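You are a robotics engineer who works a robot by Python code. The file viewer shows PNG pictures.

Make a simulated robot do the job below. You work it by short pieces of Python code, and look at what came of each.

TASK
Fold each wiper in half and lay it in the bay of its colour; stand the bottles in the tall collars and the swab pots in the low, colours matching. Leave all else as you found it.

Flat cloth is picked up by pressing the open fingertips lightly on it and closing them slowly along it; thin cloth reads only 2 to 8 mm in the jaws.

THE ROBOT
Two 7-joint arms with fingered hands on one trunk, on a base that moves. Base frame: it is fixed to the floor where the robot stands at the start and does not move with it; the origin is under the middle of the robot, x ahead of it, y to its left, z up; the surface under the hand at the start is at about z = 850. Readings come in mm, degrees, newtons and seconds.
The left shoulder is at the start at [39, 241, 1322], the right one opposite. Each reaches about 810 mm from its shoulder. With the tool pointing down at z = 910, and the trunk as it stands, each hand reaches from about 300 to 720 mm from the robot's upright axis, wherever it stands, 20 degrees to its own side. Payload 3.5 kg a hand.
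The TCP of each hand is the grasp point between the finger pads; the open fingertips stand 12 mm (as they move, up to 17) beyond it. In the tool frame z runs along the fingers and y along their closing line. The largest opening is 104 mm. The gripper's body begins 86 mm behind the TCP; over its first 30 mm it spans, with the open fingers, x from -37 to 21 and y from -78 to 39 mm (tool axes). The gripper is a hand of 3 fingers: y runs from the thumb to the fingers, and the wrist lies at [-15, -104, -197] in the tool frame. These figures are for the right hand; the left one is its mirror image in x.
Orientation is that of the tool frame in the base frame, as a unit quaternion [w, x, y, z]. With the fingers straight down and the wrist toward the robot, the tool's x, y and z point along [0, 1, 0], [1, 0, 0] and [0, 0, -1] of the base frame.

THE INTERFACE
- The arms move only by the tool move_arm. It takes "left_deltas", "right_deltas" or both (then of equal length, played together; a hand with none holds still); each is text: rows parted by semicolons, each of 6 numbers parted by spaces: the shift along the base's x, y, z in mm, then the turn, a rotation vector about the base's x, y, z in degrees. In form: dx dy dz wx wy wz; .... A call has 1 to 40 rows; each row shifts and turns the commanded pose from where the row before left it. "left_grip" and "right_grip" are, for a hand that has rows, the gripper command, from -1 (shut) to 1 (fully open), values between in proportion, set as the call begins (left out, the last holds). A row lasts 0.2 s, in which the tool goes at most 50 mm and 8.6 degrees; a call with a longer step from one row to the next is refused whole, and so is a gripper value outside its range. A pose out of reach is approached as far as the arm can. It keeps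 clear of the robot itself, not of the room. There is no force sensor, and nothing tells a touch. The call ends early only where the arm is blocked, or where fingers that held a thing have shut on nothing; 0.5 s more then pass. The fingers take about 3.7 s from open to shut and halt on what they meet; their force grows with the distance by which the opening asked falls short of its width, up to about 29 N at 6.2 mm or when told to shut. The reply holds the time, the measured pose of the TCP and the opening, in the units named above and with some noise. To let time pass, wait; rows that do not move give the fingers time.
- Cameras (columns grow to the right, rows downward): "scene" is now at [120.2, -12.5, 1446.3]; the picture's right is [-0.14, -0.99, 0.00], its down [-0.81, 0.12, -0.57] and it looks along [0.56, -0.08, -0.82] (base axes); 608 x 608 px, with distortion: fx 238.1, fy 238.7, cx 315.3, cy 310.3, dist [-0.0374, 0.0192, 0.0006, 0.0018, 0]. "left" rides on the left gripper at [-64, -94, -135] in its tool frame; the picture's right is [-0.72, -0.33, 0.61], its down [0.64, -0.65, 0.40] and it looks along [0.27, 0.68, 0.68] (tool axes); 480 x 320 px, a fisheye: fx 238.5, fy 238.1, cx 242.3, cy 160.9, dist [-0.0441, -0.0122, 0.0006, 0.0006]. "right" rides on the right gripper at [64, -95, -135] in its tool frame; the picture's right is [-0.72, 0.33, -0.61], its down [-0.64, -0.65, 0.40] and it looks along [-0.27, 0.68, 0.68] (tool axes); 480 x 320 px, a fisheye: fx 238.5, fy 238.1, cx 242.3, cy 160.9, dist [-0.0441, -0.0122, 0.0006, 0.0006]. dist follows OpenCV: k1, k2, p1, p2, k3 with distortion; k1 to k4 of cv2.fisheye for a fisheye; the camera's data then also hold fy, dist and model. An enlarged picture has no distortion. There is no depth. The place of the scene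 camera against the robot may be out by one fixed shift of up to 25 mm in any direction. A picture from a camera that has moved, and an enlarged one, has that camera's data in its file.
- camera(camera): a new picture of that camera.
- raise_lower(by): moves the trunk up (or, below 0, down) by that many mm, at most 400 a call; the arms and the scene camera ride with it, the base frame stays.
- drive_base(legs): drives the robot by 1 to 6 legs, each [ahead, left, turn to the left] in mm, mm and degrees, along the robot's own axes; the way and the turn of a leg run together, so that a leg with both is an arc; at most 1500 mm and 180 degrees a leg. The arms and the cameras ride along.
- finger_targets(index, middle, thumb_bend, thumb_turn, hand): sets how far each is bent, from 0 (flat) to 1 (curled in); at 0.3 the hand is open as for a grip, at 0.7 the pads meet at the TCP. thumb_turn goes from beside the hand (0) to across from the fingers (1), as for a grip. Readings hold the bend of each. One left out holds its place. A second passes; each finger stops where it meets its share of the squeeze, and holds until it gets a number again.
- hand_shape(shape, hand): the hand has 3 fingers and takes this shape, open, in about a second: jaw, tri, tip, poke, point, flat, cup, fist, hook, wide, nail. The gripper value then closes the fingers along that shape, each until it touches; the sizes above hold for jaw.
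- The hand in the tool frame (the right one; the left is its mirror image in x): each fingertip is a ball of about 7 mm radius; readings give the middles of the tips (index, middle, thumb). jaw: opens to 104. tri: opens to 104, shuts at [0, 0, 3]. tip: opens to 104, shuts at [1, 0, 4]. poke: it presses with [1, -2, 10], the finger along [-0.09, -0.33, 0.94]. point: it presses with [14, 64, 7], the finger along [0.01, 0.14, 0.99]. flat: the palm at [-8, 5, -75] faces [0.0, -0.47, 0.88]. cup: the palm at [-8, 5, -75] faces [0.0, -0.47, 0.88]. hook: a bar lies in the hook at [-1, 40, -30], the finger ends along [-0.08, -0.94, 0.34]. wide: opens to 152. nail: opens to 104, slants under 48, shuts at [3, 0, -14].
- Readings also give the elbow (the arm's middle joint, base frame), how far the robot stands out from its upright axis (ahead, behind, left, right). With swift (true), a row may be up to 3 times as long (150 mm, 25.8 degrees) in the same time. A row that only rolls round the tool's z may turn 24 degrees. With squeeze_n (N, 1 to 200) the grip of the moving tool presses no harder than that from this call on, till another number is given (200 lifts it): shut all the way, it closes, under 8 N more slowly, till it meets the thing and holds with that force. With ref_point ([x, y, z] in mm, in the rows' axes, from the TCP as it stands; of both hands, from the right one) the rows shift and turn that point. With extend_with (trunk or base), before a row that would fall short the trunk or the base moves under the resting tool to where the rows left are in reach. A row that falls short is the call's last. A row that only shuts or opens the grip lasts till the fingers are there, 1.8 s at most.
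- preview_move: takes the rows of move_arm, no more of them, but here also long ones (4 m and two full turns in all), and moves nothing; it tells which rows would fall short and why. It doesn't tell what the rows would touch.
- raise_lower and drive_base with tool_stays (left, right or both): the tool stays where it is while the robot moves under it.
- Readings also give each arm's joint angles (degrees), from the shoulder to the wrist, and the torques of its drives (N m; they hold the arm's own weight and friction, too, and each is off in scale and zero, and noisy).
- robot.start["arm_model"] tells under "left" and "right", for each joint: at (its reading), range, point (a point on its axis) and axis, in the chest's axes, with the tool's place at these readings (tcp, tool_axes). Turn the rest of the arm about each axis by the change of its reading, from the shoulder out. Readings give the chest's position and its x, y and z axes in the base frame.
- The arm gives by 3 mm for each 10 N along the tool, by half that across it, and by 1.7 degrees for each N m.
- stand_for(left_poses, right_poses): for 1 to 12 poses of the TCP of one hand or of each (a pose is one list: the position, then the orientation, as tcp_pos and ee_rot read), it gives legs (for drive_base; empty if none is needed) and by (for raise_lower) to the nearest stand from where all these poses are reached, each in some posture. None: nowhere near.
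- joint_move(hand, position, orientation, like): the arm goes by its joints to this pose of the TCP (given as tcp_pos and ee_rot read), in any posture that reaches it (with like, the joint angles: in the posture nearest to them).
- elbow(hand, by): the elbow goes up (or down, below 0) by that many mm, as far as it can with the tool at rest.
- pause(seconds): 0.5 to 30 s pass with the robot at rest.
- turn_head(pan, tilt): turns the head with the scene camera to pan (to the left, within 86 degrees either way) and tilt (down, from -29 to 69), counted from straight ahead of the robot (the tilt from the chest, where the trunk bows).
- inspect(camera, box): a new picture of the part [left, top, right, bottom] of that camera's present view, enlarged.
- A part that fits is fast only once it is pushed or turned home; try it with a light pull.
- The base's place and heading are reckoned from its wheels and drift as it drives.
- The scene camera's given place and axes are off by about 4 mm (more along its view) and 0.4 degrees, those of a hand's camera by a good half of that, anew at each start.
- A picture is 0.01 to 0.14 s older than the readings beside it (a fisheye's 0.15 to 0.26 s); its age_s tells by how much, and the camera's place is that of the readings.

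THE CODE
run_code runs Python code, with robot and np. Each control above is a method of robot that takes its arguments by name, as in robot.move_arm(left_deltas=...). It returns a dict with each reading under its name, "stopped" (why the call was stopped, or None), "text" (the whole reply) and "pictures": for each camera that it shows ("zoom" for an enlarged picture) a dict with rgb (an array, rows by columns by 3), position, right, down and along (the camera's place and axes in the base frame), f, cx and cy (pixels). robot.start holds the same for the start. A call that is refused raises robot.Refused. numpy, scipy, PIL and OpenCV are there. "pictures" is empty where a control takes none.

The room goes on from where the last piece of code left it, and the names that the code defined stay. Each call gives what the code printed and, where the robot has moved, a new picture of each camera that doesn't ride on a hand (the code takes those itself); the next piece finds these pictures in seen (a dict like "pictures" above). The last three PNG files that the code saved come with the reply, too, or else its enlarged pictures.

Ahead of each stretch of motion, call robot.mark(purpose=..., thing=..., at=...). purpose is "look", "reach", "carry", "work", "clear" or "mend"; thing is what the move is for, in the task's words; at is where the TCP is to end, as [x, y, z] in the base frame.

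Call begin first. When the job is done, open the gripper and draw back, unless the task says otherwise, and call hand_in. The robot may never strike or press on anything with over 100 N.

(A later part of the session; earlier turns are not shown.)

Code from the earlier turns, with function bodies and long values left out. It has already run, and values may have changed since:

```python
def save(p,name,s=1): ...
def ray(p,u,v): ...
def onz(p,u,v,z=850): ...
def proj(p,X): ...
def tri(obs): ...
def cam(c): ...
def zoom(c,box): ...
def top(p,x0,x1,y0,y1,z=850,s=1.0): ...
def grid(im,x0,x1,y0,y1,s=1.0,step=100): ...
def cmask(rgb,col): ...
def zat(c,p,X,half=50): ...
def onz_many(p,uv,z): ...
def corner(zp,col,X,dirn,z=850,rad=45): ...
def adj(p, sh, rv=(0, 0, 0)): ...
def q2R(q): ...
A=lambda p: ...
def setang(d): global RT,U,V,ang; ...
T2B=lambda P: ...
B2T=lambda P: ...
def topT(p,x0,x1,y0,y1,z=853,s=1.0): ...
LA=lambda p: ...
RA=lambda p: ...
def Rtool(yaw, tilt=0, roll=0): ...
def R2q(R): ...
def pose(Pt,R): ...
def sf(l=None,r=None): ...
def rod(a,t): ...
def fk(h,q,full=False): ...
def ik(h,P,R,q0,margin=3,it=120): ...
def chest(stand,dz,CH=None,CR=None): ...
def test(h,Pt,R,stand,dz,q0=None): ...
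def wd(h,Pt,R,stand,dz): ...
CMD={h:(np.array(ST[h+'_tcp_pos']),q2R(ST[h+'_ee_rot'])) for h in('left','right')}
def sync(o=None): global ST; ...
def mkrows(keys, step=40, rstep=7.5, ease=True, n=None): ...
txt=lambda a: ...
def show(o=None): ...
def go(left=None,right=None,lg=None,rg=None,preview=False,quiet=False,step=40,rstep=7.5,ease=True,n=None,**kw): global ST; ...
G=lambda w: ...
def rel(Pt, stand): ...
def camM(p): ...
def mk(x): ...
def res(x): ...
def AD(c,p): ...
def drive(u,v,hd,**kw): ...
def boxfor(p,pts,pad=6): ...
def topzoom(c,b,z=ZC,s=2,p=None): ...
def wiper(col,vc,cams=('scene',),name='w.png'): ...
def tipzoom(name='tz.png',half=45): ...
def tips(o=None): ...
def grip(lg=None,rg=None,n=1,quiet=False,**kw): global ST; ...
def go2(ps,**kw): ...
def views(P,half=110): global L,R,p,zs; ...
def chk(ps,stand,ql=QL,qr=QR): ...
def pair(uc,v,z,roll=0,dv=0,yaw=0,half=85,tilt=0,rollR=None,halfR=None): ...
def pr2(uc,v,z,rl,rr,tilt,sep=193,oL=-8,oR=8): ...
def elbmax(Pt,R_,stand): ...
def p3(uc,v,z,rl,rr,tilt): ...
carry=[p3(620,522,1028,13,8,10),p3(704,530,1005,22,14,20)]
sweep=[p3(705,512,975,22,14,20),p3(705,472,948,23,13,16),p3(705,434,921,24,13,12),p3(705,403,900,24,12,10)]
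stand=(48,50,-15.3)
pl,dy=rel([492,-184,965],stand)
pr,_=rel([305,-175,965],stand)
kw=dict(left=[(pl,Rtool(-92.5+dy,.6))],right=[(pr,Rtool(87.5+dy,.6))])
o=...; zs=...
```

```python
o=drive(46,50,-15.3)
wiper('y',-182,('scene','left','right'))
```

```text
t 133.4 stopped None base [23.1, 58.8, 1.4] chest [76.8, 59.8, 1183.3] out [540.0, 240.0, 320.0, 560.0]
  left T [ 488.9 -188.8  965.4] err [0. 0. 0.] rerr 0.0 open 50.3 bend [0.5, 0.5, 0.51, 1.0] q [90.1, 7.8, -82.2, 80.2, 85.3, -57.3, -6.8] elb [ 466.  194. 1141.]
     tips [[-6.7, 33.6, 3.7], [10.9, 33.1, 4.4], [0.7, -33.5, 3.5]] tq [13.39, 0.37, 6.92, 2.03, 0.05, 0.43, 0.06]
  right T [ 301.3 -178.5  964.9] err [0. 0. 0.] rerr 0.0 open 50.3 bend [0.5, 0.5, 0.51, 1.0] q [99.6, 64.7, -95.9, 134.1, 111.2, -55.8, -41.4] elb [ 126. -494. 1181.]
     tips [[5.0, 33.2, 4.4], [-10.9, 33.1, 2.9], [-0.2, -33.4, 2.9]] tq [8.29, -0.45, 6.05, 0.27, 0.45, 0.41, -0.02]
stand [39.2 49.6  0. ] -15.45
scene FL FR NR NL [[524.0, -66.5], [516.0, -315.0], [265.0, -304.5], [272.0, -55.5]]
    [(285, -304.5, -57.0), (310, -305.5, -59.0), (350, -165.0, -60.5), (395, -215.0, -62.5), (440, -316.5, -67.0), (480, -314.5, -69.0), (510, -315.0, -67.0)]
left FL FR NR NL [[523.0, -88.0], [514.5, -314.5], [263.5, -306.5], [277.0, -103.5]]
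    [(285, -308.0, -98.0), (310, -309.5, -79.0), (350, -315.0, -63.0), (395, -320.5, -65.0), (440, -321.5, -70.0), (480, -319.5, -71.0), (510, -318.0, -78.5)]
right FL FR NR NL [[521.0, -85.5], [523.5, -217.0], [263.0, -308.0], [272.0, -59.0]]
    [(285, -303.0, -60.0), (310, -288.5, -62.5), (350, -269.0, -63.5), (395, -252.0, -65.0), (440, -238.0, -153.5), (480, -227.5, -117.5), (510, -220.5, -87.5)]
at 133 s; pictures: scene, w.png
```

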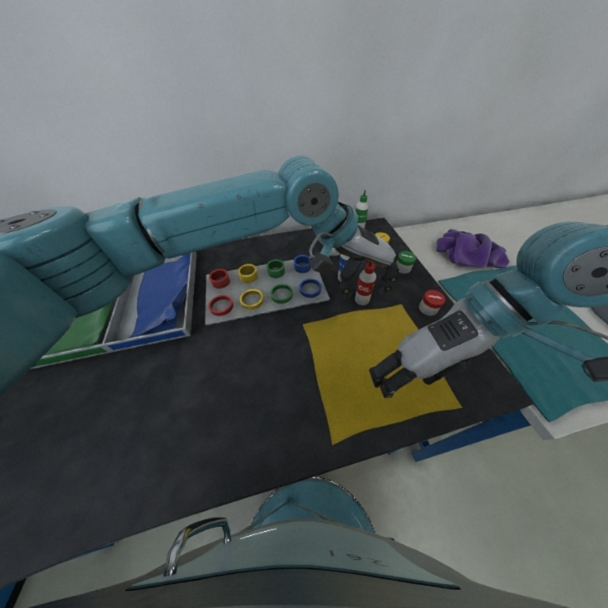

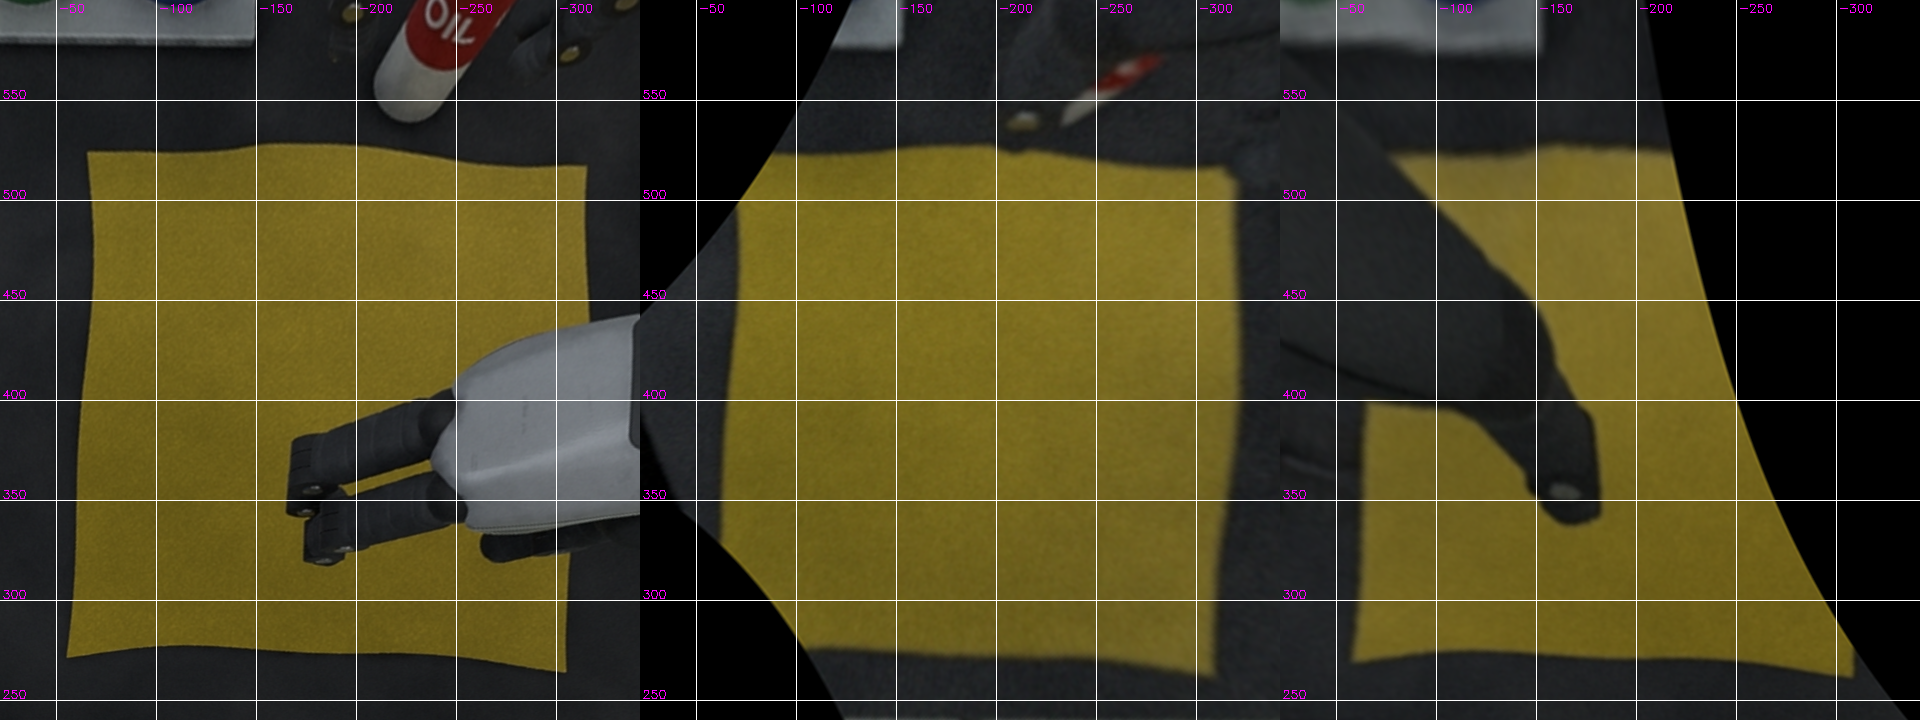

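```python
PL=[487,-197];PR=[301,-184.5]
RL=Rtool(-93,0.6);RR=Rtool(87,0.6)
o=go(left=[(PL+[900],RL),(PL+[868],RL)],right=[(PR+[900],RR),(PR+[868],RR)],step=30,quiet=True)
o=go(left=[(PL+[860],RL)],right=[(PR+[860],RR)],n=2);tips()
robot.mark(purpose='work',thing='yellow wiper',at=list(map(float,T2B(PL+[860]))))
o=grip(-1,-1,n=2);tips()
wiper('y',-182,('scene',));tipzoom(half=75)
```

```text
t 135.7 stopped None base [23.2, 58.3, 1.4] chest [76.2, 59.8, 1183.8] out [540.0, 240.0, 300.0, 560.0]
  left T [ 487.4 -197.1  862.5] err [ 0.4 -0.1  2.5] rerr 0.3 open 51.1 bend [0.5, 0.51, 0.5, 1.0] q [80.3, 4.6, -87.5, 72.7, 79.9, -48.7, -12.5] elb [ 451.  180. 1088.]
     tips [[-6.3, 31.5, 3.3], [10.9, 33.1, 4.4], [0.7, -33.5, 3.5]] tq [11.8, -0.66, 4.52, 1.63, -0.13, -0.05, 0.03]
  right T [ 301.1 -184.2  862.6] err [0.1 0.3 2.6] rerr 0.4 open 51.1 bend [0.5, 0.5, 0.51, 1.0] q [87.4, 62.6, -104.7, 128.6, 97.8, -44.9, -47.5] elb [ 132. -490. 1143.]
     tips [[5.0, 33.2, 4.4], [-10.9, 33.1, 2.9], [0.4, -34.0, 2.5]] tq [7.25, 0.59, 4.2, 1.18, -0.02, 0.05, -0.02]
left [[479.4, -228.3, 859.5], [496.4, -230.8, 858.5], [490.0, -163.8, 858.6]] rot err tool [-0.01  0.27  0.18]
right [[298.1, -150.7, 858.5], [313.9, -151.8, 860.1], [298.8, -218.1, 859.8]] rot err tool [ 0.06 -0.3   0.29]
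t 138.8 stopped None base [23.2, 58.3, 1.4] chest [76.8, 59.8, 1183.6] out [540.0, 240.0, 300.0, 560.0]
  left T [ 487.5 -197.   860.6] err [0.5 0.  0.6] rerr 0.2 open 0.4 bend [0.71, 0.75, 0.73, 1.0] q [80.2, 4.6, -87.5, 72.7, 79.7, -48.6, -12.5] elb [ 451.  180. 1087.]
     tips [[-9.9, 5.2, 1.0], [10.0, -7.6, -1.2], [-1.0, 6.1, -3.3]] tq [12.81, -0.91, 5.83, 1.9, 0.07, 0.29, -0.06]
  right T [ 301.3 -184.3  861. ] err [0.3 0.2 1. ] rerr 0.2 open 3.7 bend [0.72, 0.73, 0.63, 1.0] q [87.2, 62.4, -104.7, 128.2, 98.3, -45.1, -47.9] elb [ 133. -490. 1142.]
     tips [[4.2, 2.3, 0.8], [-11.0, -4.0, 2.3], [0.6, -9.2, 0.8]] tq [7.95, 1.78, 5.05, 1.66, 0.28, -0.09, 0.05]
left [[477.4, -201.6, 859.6], [497.9, -189.9, 861.7], [486.2, -203.0, 864.0]] rot err tool [0.   0.16 0.18]
right [[297.3, -181.7, 860.2], [312.1, -188.8, 858.7], [300.2, -193.4, 860.1]] rot err tool [0.02 0.04 0.18]
scene FL FR NR NL [[522.0, -103.5], [522.0, -296.5], [270.0, -295.5], [275.0, -77.0]]
    [(285, -295.5, -78.0), (310, -157.5, -80.0), (350, -181.5, -80.5), (395, -306.0, -83.0), (440, -305.5, -90.5), (480, -300.5, -98.5), (510, -298.0, -102.5)]
at 139 s; pictures: scene, w.png, tz.png
```

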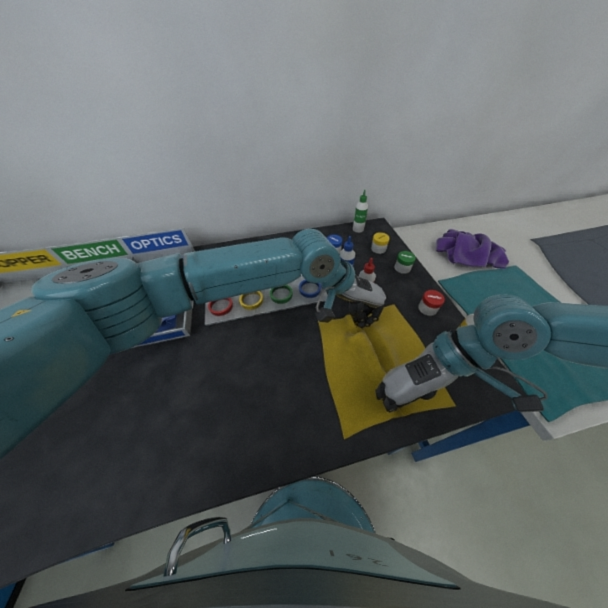

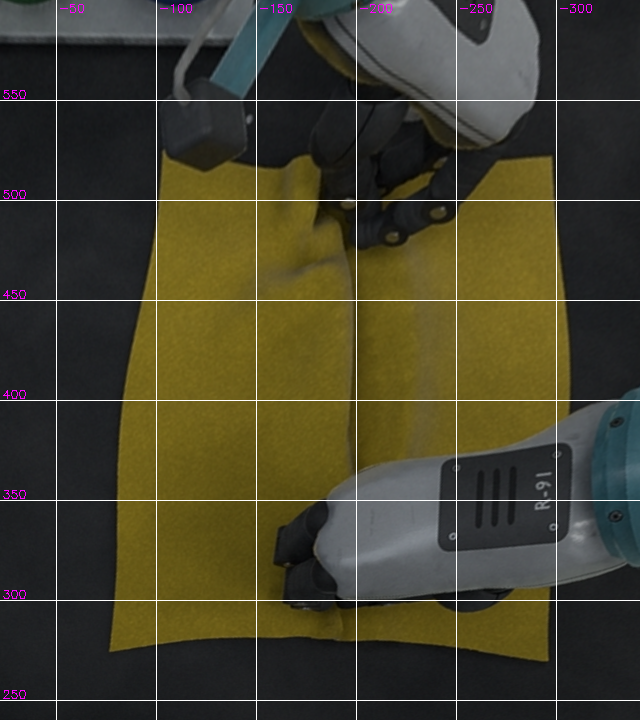

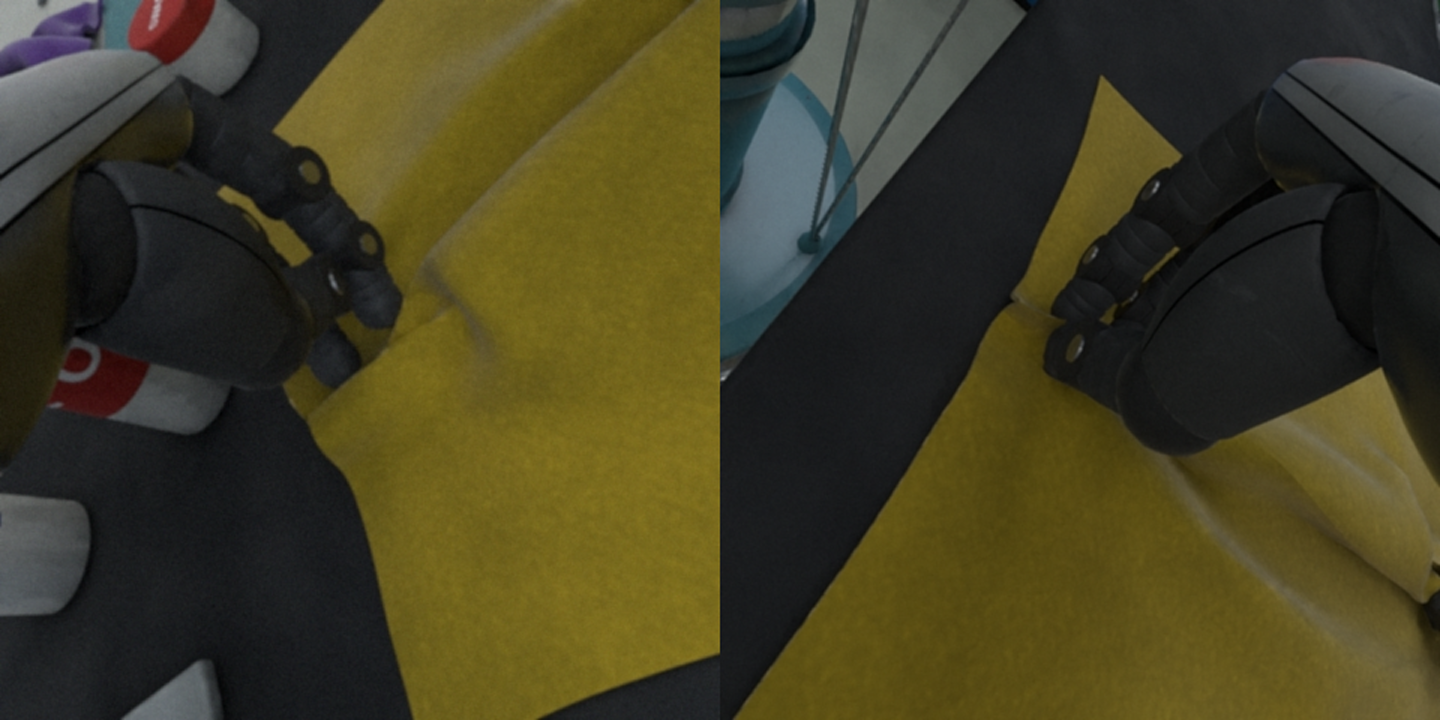

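```python
robot.mark(purpose='work',thing='yellow wiper',at=list(map(float,T2B([480,-190,1030]))))
o=go(left=[(PL+[884],RL)],right=[(PR+[884],RR)],step=8);tipzoom(half=75)
p=cam('scene');save(zat('scene',AD('scene',p),T2B([470,-190,860]),50),'sz.png',1.5)
```

```text
t 139.9 stopped stopped in row 1 (left hand): the held thing left the tool; the commanded pose is now the measured one base [23.2, 58.3, 1.4] chest [76.9, 59.7, 1183.5] out [540.0, 240.0, 300.0, 560.0]
  left T [ 487.  -196.9  862. ] err [  0.    0.1 -22. ] rerr 0.3 open 0.0 bend [0.73, 0.75, 0.82, 1.0] q [80.3, 4.7, -87.5, 72.9, 79.7, -48.7, -12.3] elb [ 451.  181. 1088.]
     tips [[-6.6, -1.3, -0.4], [10.0, -11.0, -2.3], [1.2, 12.8, -6.0]] tq [13.84, -0.99, 6.41, 2.55, 0.04, 0.31, 0.03]
  right T [ 300.8 -184.4  862.9] err [ -0.2   0.1 -21.1] rerr 0.2 open 0.0 bend [0.72, 0.73, 0.65, 1.0] q [87.5, 62.5, -104.6, 128.4, 98.4, -45.4, -47.7] elb [ 133. -490. 1142.]
     tips [[5.1, -0.2, 2.2], [-10.8, -4.2, 2.1], [1.0, -10.3, 1.2]] tq [7.97, 1.56, 5.88, 1.6, 0.29, 0.32, 0.05]
at 140 s; pictures: scene, tz.png, sz.png
```

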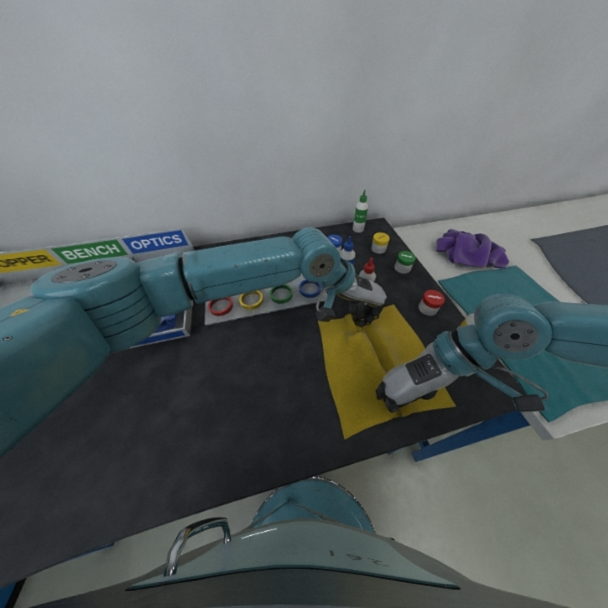

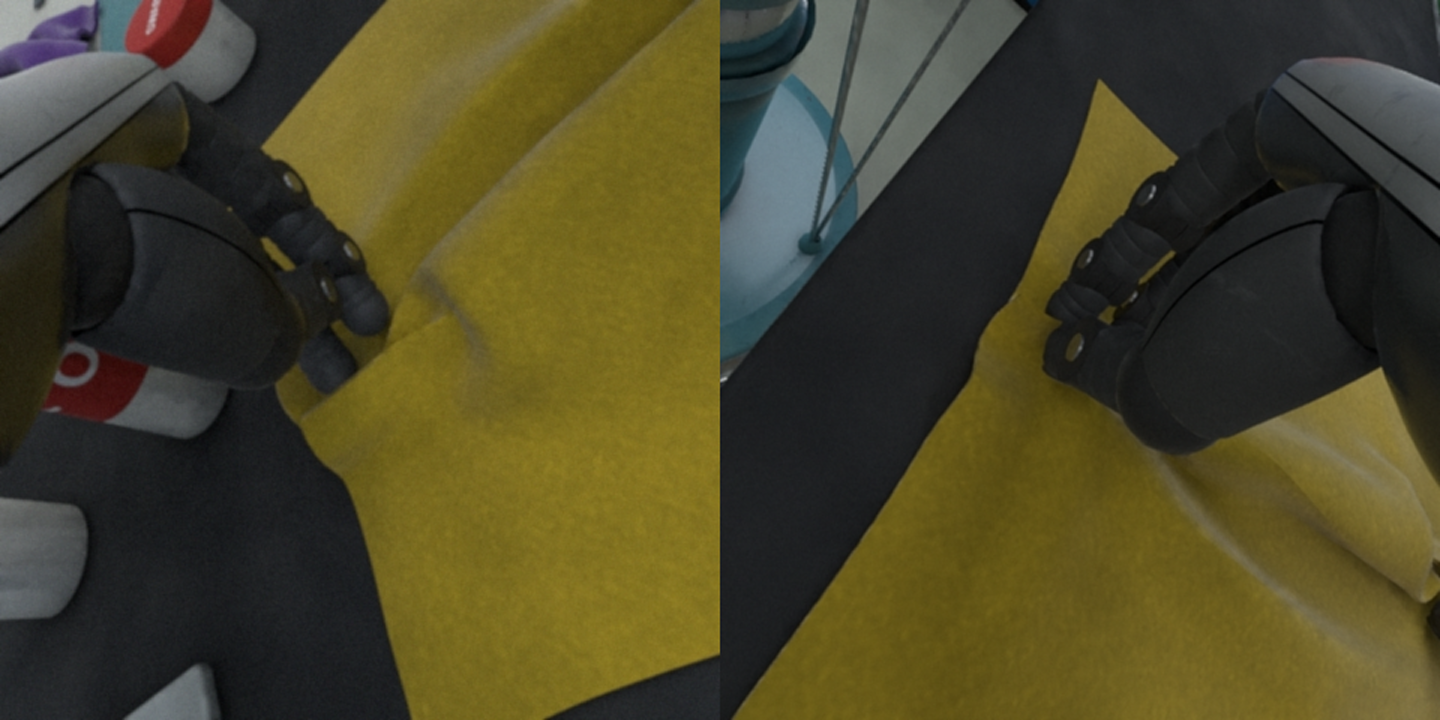

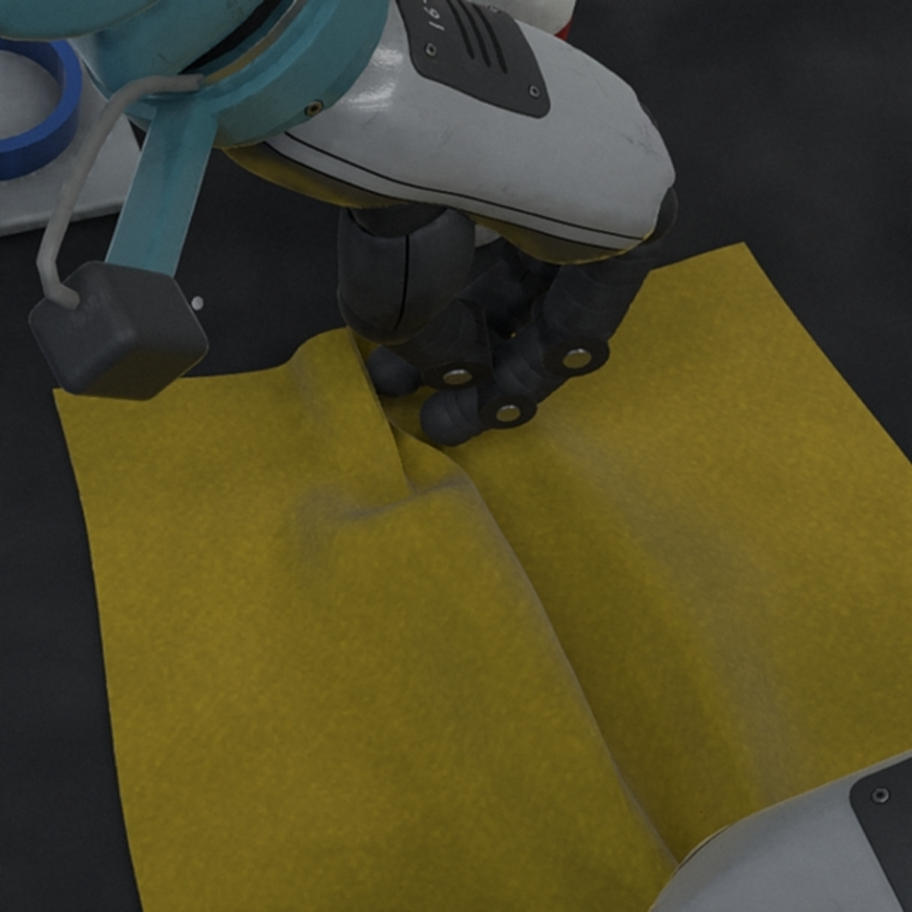

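```python
robot.mark(purpose='mend',thing='yellow wiper',at=list(map(float,T2B([484,-192,860]))))
o=go(left=[([485,-199,890],RL)],right=[([301,-184.5,892],RR)],step=9,quiet=True)
o=grip(lg=G(48),n=2)
tipzoom(half=75)
p=cam('scene');zs=zat('scene',AD('scene',p),T2B([450,-190,860]),60);save(zs,'sz.png',1.5)
wiper('y',-182,('scene','left'))
```

```text
t 143.1 stopped None base [23.2, 58.3, 1.4] chest [76.9, 59.6, 1183.6] out [540.0, 240.0, 300.0, 560.0]
  left T [ 485.  -199.   890.2] err [ 0.  -0.   0.2] rerr 0.2 open 49.2 bend [0.51, 0.51, 0.52, 1.0] q [82.8, 5.0, -85.9, 75.2, 80.2, -51.4, -10.1] elb [ 455.  181. 1101.]
     tips [[-7.9, 30.9, 3.8], [12.1, 31.9, 4.4], [0.8, -33.2, 3.2]] tq [13.13, -0.45, 6.67, 2.35, 0.02, 0.45, -0.04]
  right T [ 300.6 -184.5  892.2] err [-0.4  0.   0.2] rerr 0.2 open 0.0 bend [0.72, 0.73, 0.65, 1.0] q [90.4, 63.9, -101.8, 130.9, 101.4, -48.7, -45.9] elb [ 126. -493. 1153.]
     tips [[5.1, -0.2, 2.2], [-10.8, -4.2, 2.1], [1.0, -10.3, 1.2]] tq [8.24, 0.72, 5.84, 1.34, 0.47, 0.36, 0.03]
scene FL FR NR NL [[521.0, -101.0], [514.5, -297.5], [265.0, -283.5], [268.5, -86.5]]
    [(285, -289.0, -87.5), (310, -182.0, -88.0), (350, -181.5, -87.5), (395, -301.5, -89.0), (440, -301.5, -94.0), (480, -298.5, -98.5), (510, -297.5, -100.0)]
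left FL FR NR NL [[518.5, -112.5], [505.5, -283.5], [268.5, -286.5], [276.0, -130.0]]
    [(285, -241.0, -126.0), (310, -292.5, -114.0), (350, -299.0, -90.5), (395, -305.5, -92.0), (440, -305.0, -97.5), (480, -302.5, -101.5), (510, -254.5, -107.0)]
at 143 s; pictures: scene, tz.png, sz.png, w.png
```

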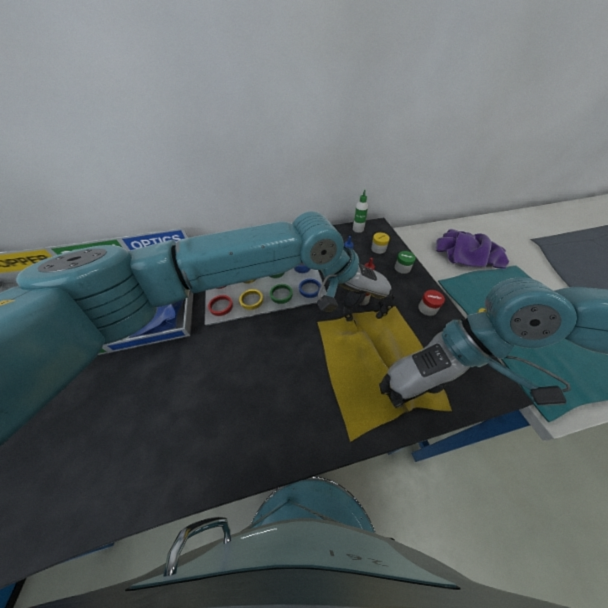

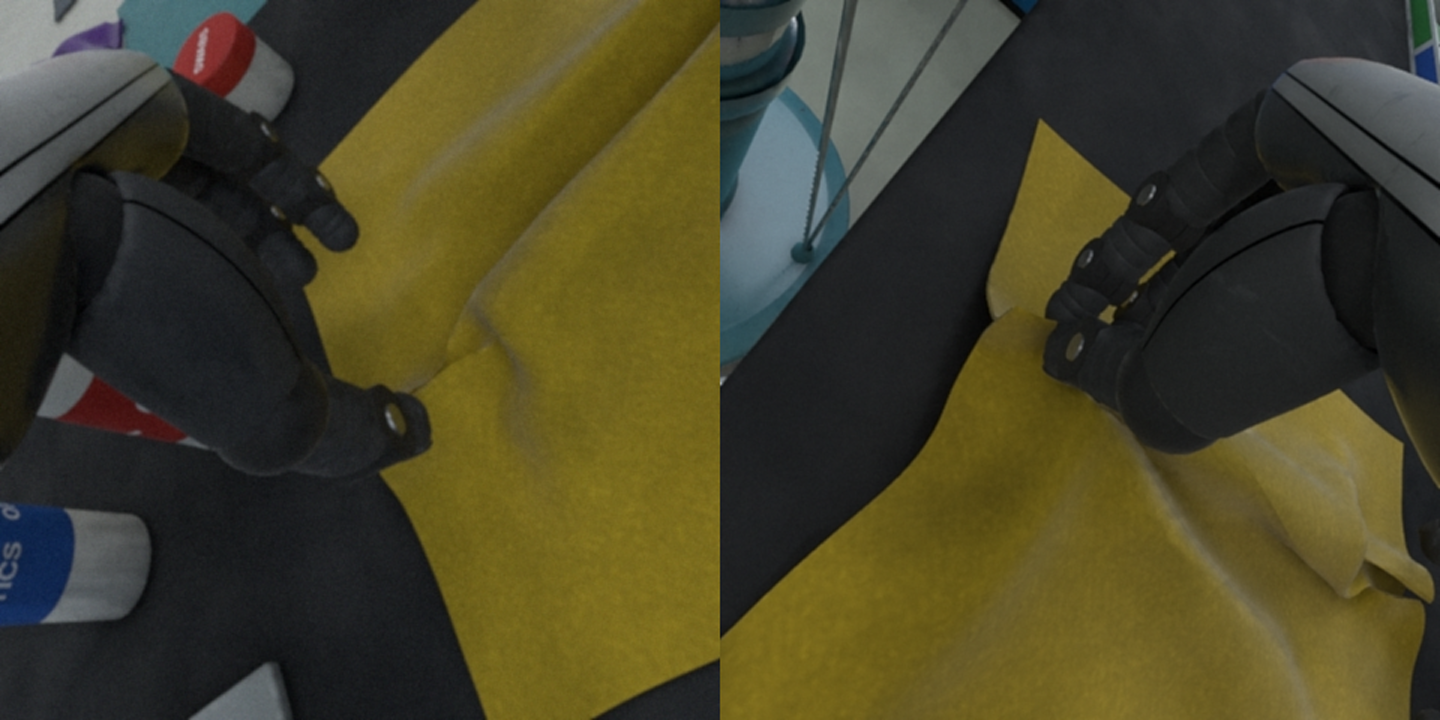

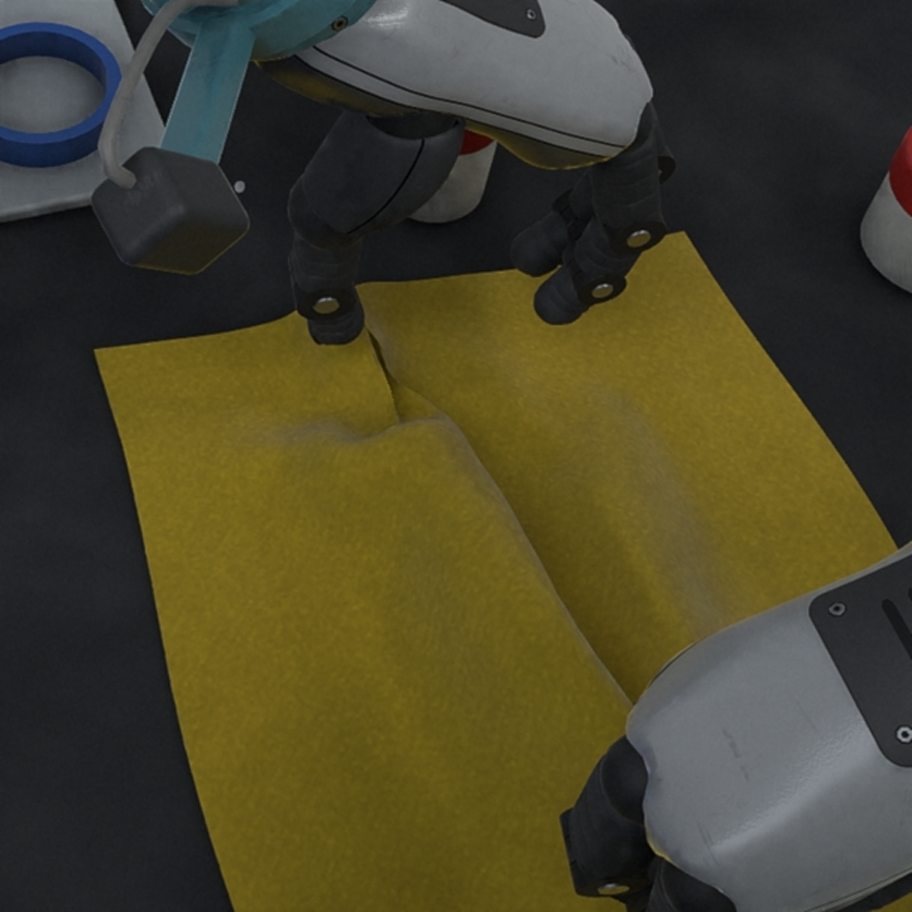

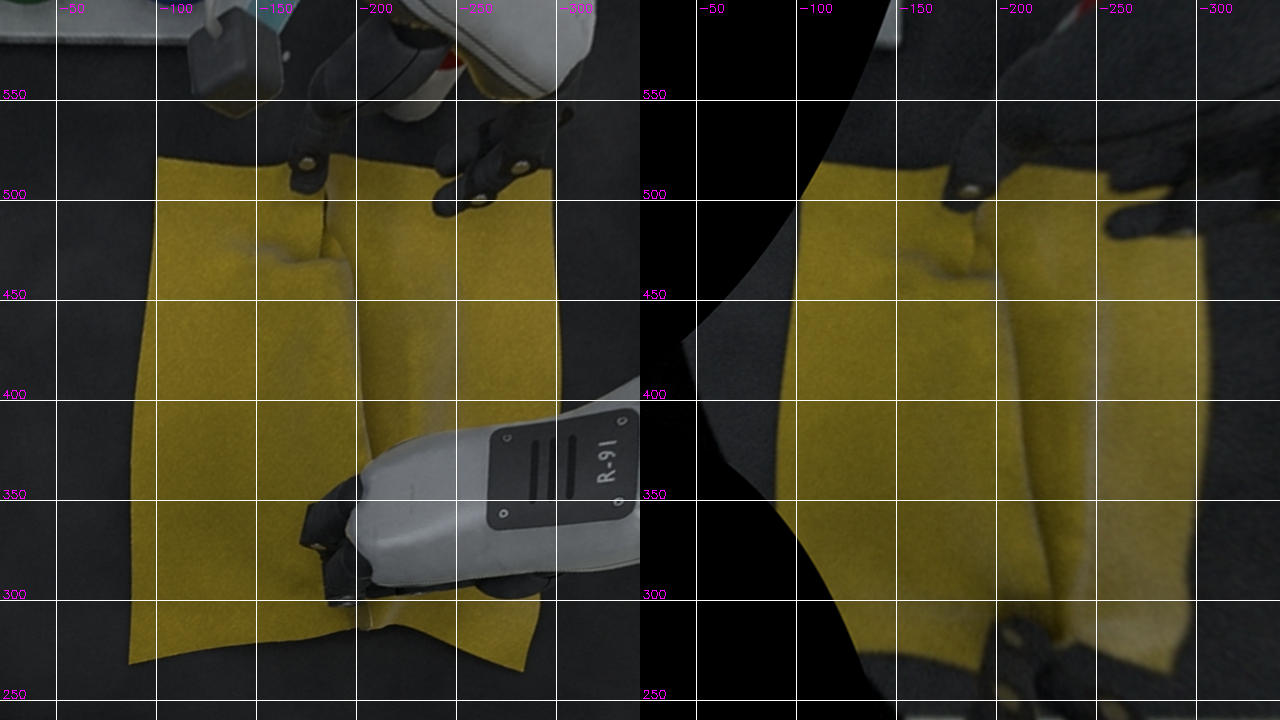

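```python
PL=[486,-184]
o=go(left=[(PL+[872],RL),(PL+[860],RL)],step=12,quiet=True);tips()
o=grip(lg=G(102),n=2,quiet=True);tips()
p=cam('scene');z1=zat('scene',AD('scene',p),T2B([450,-190,860]),60)
o=go(left=[([484,-186,888],RL)],n=2,quiet=True)
o=go(left=[([474,-192,898],RL)],right=[([303,-184.5,945],RR)],n=9,lg=G(46))
tipzoom(half=75)
p=cam('scene');zs=zat('scene',AD('scene',p),T2B([450,-190,860]),60);save(np.hstack([z1['rgb'],zs['rgb']]),'sz.png',1.3)
wiper('y',-182,('scene','left'))
```

```text
left [[478.6, -214.7, 859.4], [496.3, -216.6, 858.8], [488.1, -150.6, 859.3]] rot err tool [0.1  0.29 0.18]
right [[295.3, -184.3, 890.1], [311.0, -189.2, 890.1], [298.9, -194.6, 891.0]] rot err tool [0.02 0.04 0.18]
left [[477.6, -240.8, 859.3], [493.2, -247.1, 857.7], [488.7, -126.5, 858.2]] rot err tool [-0.11  0.14  0.18]
right [[295.5, -184.5, 890.1], [311.2, -189.3, 890.1], [299.0, -194.8, 891.0]] rot err tool [0.02 0.04 0.18]
t 149.0 stopped None base [23.2, 58.3, 1.4] chest [76.8, 59.6, 1183.6] out [520.0, 240.0, 310.0, 560.0]
  left T [ 473.8 -191.8  898.1] err [-0.2  0.2  0.1] rerr 0.3 open 46.2 bend [0.52, 0.52, 0.52, 1.0] q [83.6, 6.9, -86.4, 80.3, 78.7, -51.8, -6.1] elb [ 459.  191. 1105.]
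     tips [[-6.0, 29.6, 3.6], [11.2, 30.5, 4.2], [-0.9, -31.4, 2.4]] tq [13.17, -0.36, 6.71, 2.05, -0.08, 0.55, 0.03]
  right T [ 302.7 -184.3  945.1] err [-0.3  0.2  0.1] rerr 0.2 open 0.0 bend [0.72, 0.73, 0.65, 1.0] q [95.9, 65.3, -96.2, 133.3, 108.2, -54.7, -43.0] elb [ 123. -495. 1171.]
     tips [[5.1, -0.2, 2.2], [-10.8, -4.2, 2.1], [1.0, -9.6, 0.9]] tq [8.51, 0.58, 6.24, 0.48, 0.56, 0.33, -0.02]
scene FL FR NR NL [[498.0, -92.0], [488.0, -307.5], [290.5, -240.0], [250.0, -135.5]]
    [(285, -221.0, -128.0), (310, -255.0, -121.5), (350, -196.0, -112.0), (395, -238.0, -105.0), (440, -298.0, -100.0), (480, -307.0, -94.0)]
left FL FR NR NL [[496.5, -97.5], [476.5, -306.5], [240.5, -312.5], [250.0, -138.0]]
    [(285, -310.5, -130.5), (310, -310.5, -124.0), (350, -303.5, -114.5), (395, -293.5, -107.5), (440, -302.5, -103.0), (480, -251.0, -96.5)]
at 149 s; pictures: scene, tz.png, sz.png, w.png
```

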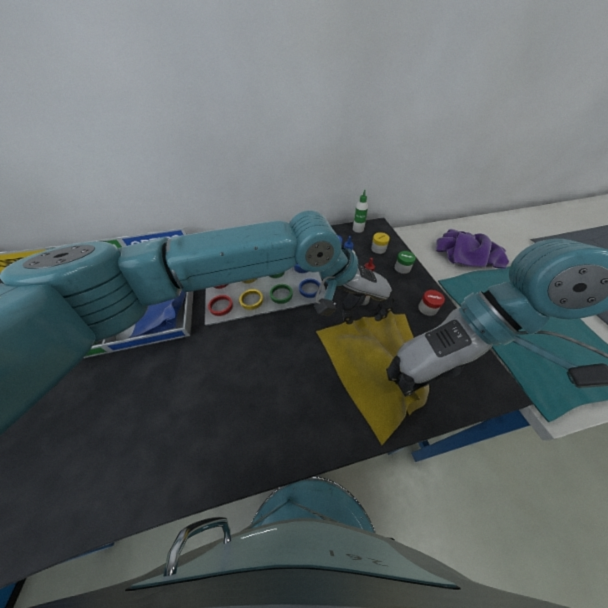

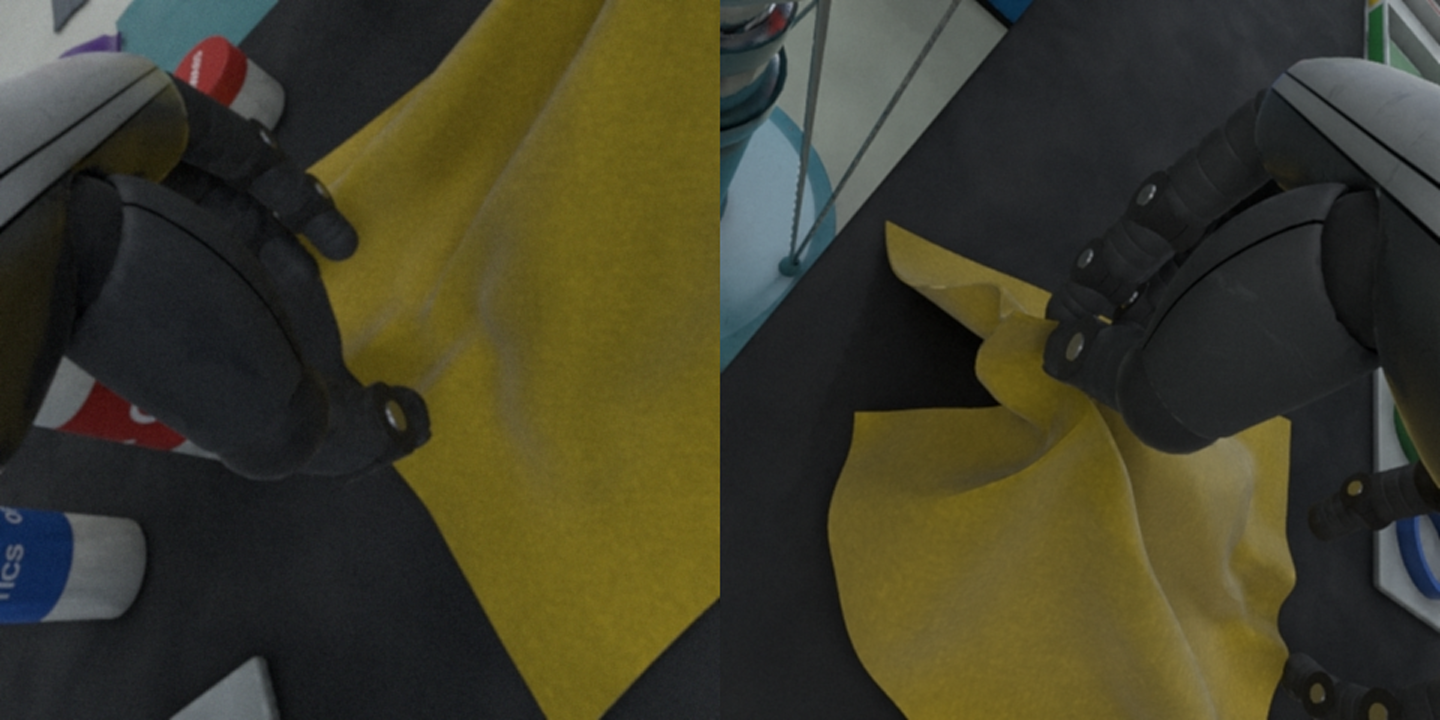

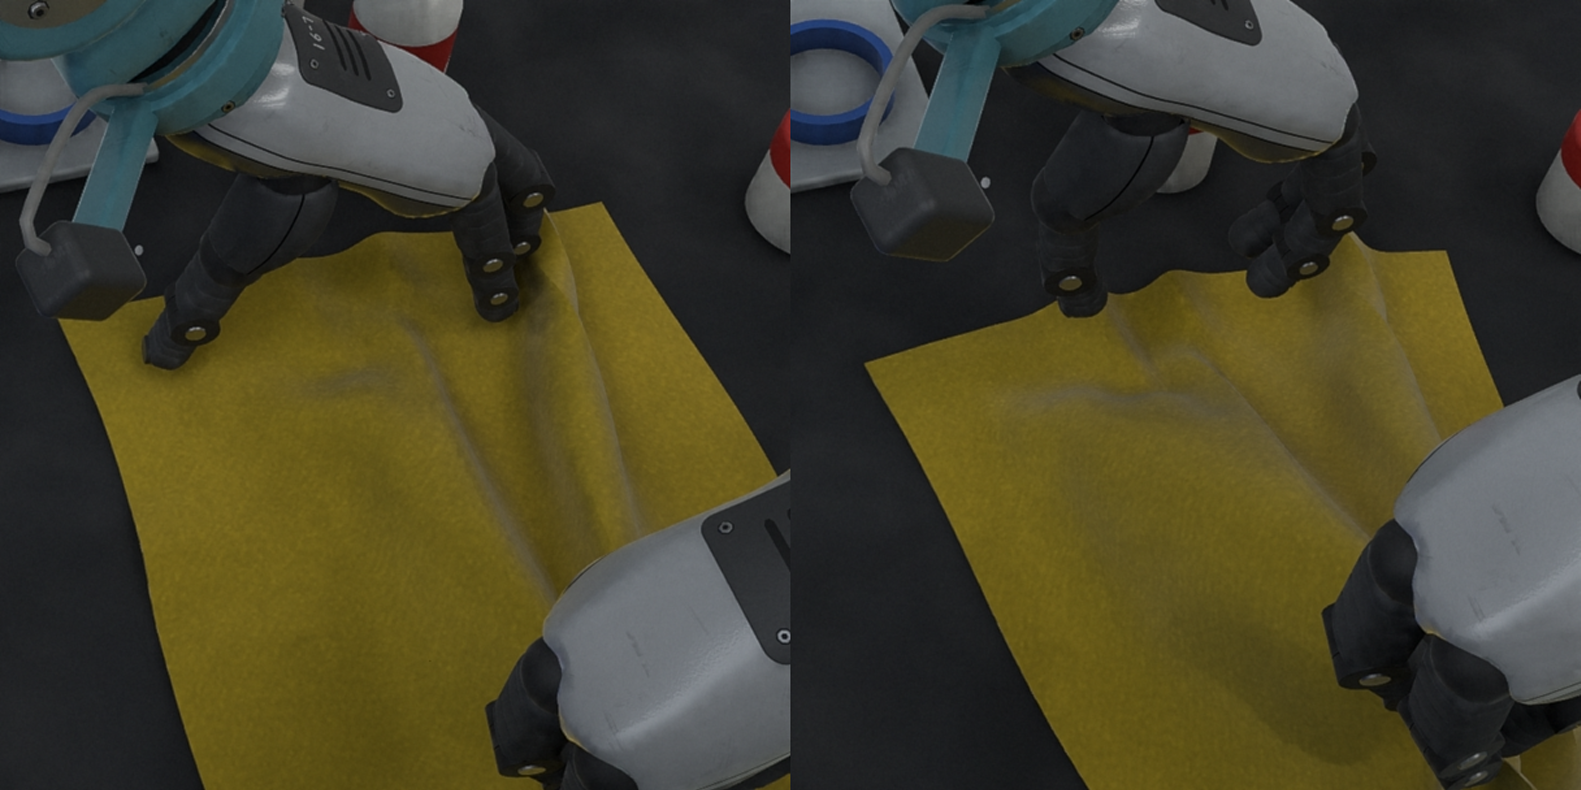

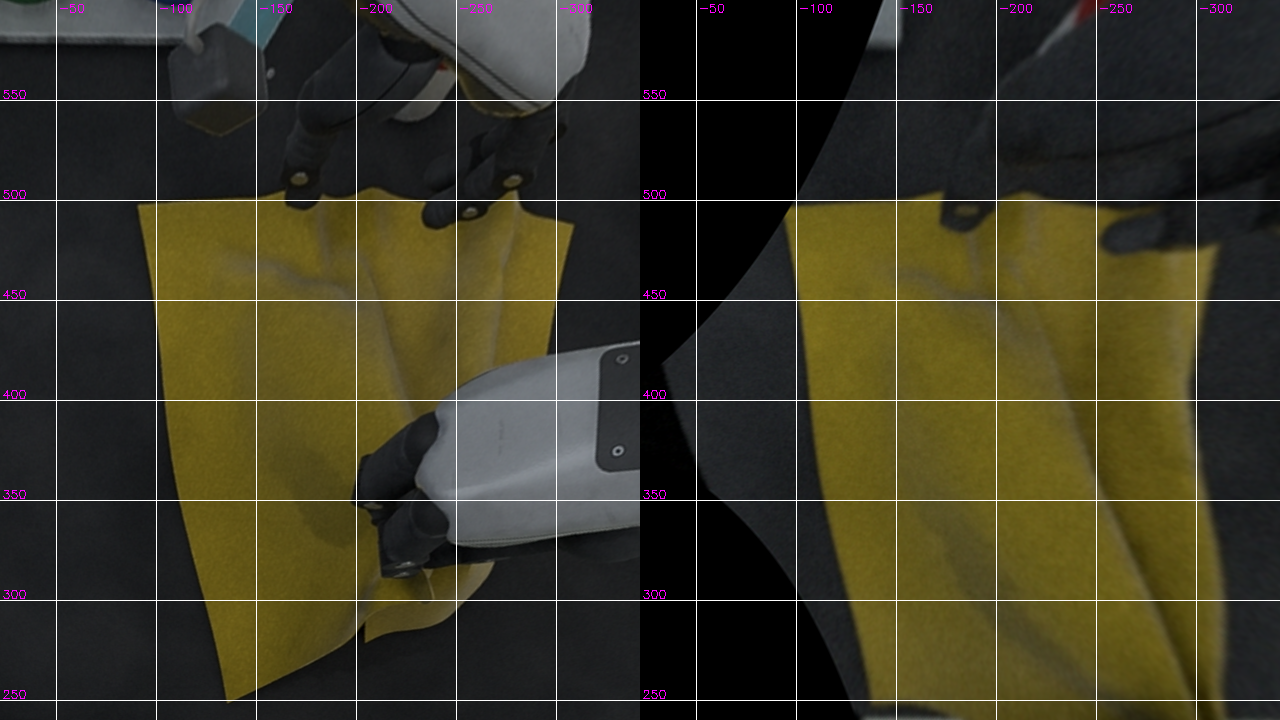

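```python
RL=Rtool(-94,1.0);PL=[466,-209]
o=go(left=[(PL+[880],RL),(PL+[868],RL)],lg=G(51),step=12,quiet=True)
o=go(left=[(PL+[859.7],RL)],n=2,quiet=True);tips()
o=grip(lg=-1,n=2);tips()
tipzoom(half=75)
p=cam('scene');zs=zat('scene',AD('scene',p),T2B([450,-190,860]),60);save(zs,'sz.png',1.3)
```

```text
left [[457.6, -240.9, 859.5], [474.2, -242.0, 860.3], [467.6, -174.7, 859.3]] rot err tool [-0.05  0.12 -0.36]
right [[297.4, -184.2, 943.0], [313.0, -189.1, 943.0], [300.9, -193.8, 944.2]] rot err tool [0.02 0.04 0.18]
t 153.8 stopped None base [23.2, 58.3, 1.4] chest [76.5, 59.6, 1183.7] out [520.0, 240.0, 300.0, 560.0]
  left T [ 465.5 -209.7  861.5] err [-0.5 -0.7  1.8] rerr 0.4 open 5.5 bend [0.72, 0.72, 0.62, 1.0] q [79.5, 3.1, -87.7, 74.7, 76.6, -48.4, -8.6] elb [ 447.  173. 1084.]
     tips [[-6.2, 3.0, 1.9], [11.7, -0.9, 2.1], [-1.6, -12.1, 0.2]] tq [11.75, -0.68, 5.08, 1.69, -0.1, -0.17, -0.04]
  right T [ 302.4 -184.5  945.2] err [-0.6  0.   0.2] rerr 0.2 open 0.0 bend [0.72, 0.73, 0.65, 1.0] q [95.9, 65.3, -96.2, 133.2, 108.2, -54.7, -43.0] elb [ 123. -496. 1171.]
     tips [[5.1, -0.2, 2.2], [-10.8, -4.2, 2.1], [1.0, -9.6, 0.9]] tq [7.9, 0.04, 6.13, 0.59, 0.46, 0.42, -0.01]
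left [[459.1, -212.4, 859.7], [477.2, -209.6, 859.4], [464.7, -197.6, 861.1]] rot err tool [-0.16  0.1  -0.36]
right [[297.3, -184.4, 943.0], [313.0, -189.3, 943.0], [300.9, -194.0, 944.2]] rot err tool [0.02 0.04 0.18]
at 154 s; pictures: scene, tz.png, sz.png
```

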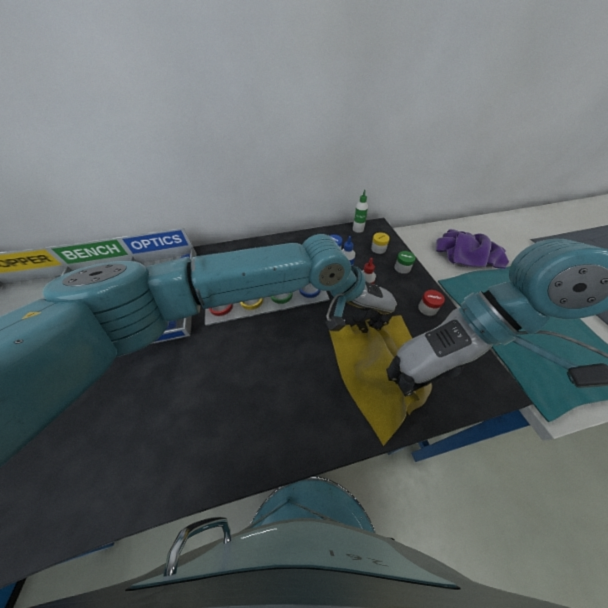

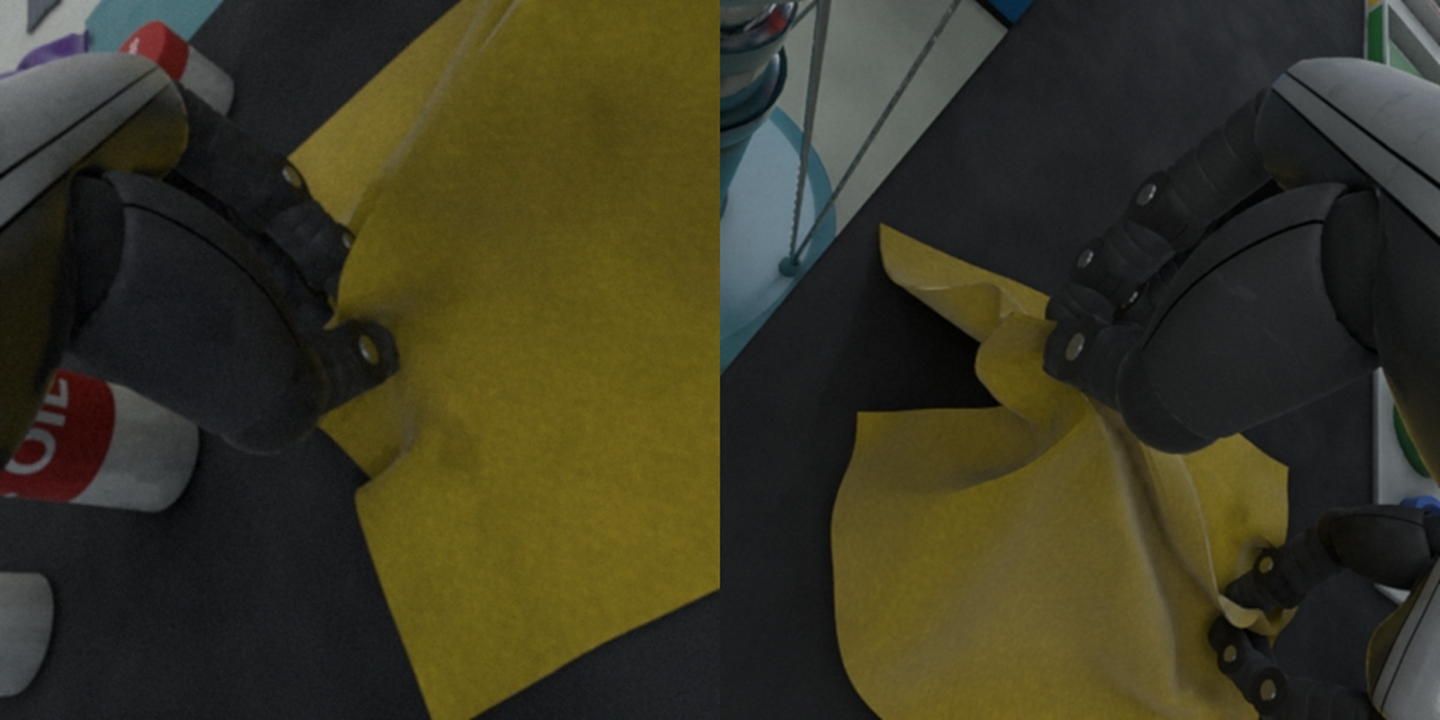

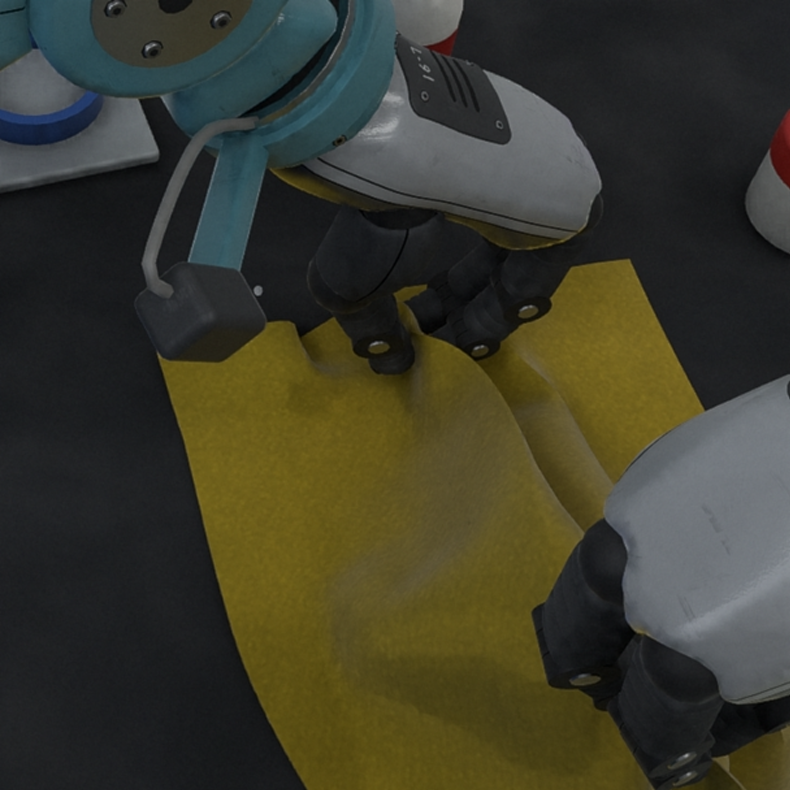

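```python
robot.mark(purpose='work',thing='yellow wiper',at=list(map(float,T2B([484,-190,1030]))))
RL2=Rtool(-91,1);RR2=Rtool(89,0.6)
o=go(left=[([473,-206,890],RL),([482,-199,945],RL),([484,-190,1035],RL2)],right=[([301,-184,947],RR),([298,-183,965],RR),([296,-176,1035],RR2)],step=15)
views([400,-180,950],110)
```

```text
t 157.2 stopped None base [23.2, 58.3, 1.4] chest [76.7, 59.7, 1184.1] out [530.0, 240.0, 320.0, 560.0]
  left T [ 483.5 -190.  1034.8] err [-0.5 -0.  -0.2] rerr 0.2 open 0.0 bend [0.71, 0.72, 0.65, 1.0] q [96.5, 7.3, -78.0, 81.6, 87.7, -63.2, -2.1] elb [ 468.  190. 1177.]
     tips [[-6.2, 1.2, 3.1], [10.8, -1.6, 2.0], [-1.6, -13.2, 3.0]] tq [13.66, 0.57, 7.3, 0.81, -0.07, 0.36, -0.06]
  right T [ 296.1 -175.7 1035.1] err [0.1 0.3 0.1] rerr 0.2 open 0.0 bend [0.72, 0.73, 0.65, 1.0] q [107.3, 64.1, -88.5, 134.0, 122.0, -63.5, -38.4] elb [ 128. -493. 1206.]
     tips [[5.1, -0.2, 2.2], [-10.8, -4.2, 2.1], [1.0, -9.6, 0.9]] tq [8.12, -1.39, 5.85, -0.71, 0.62, 0.31, -0.01]
at 158 s; pictures: scene, LR.png, sz.png
```

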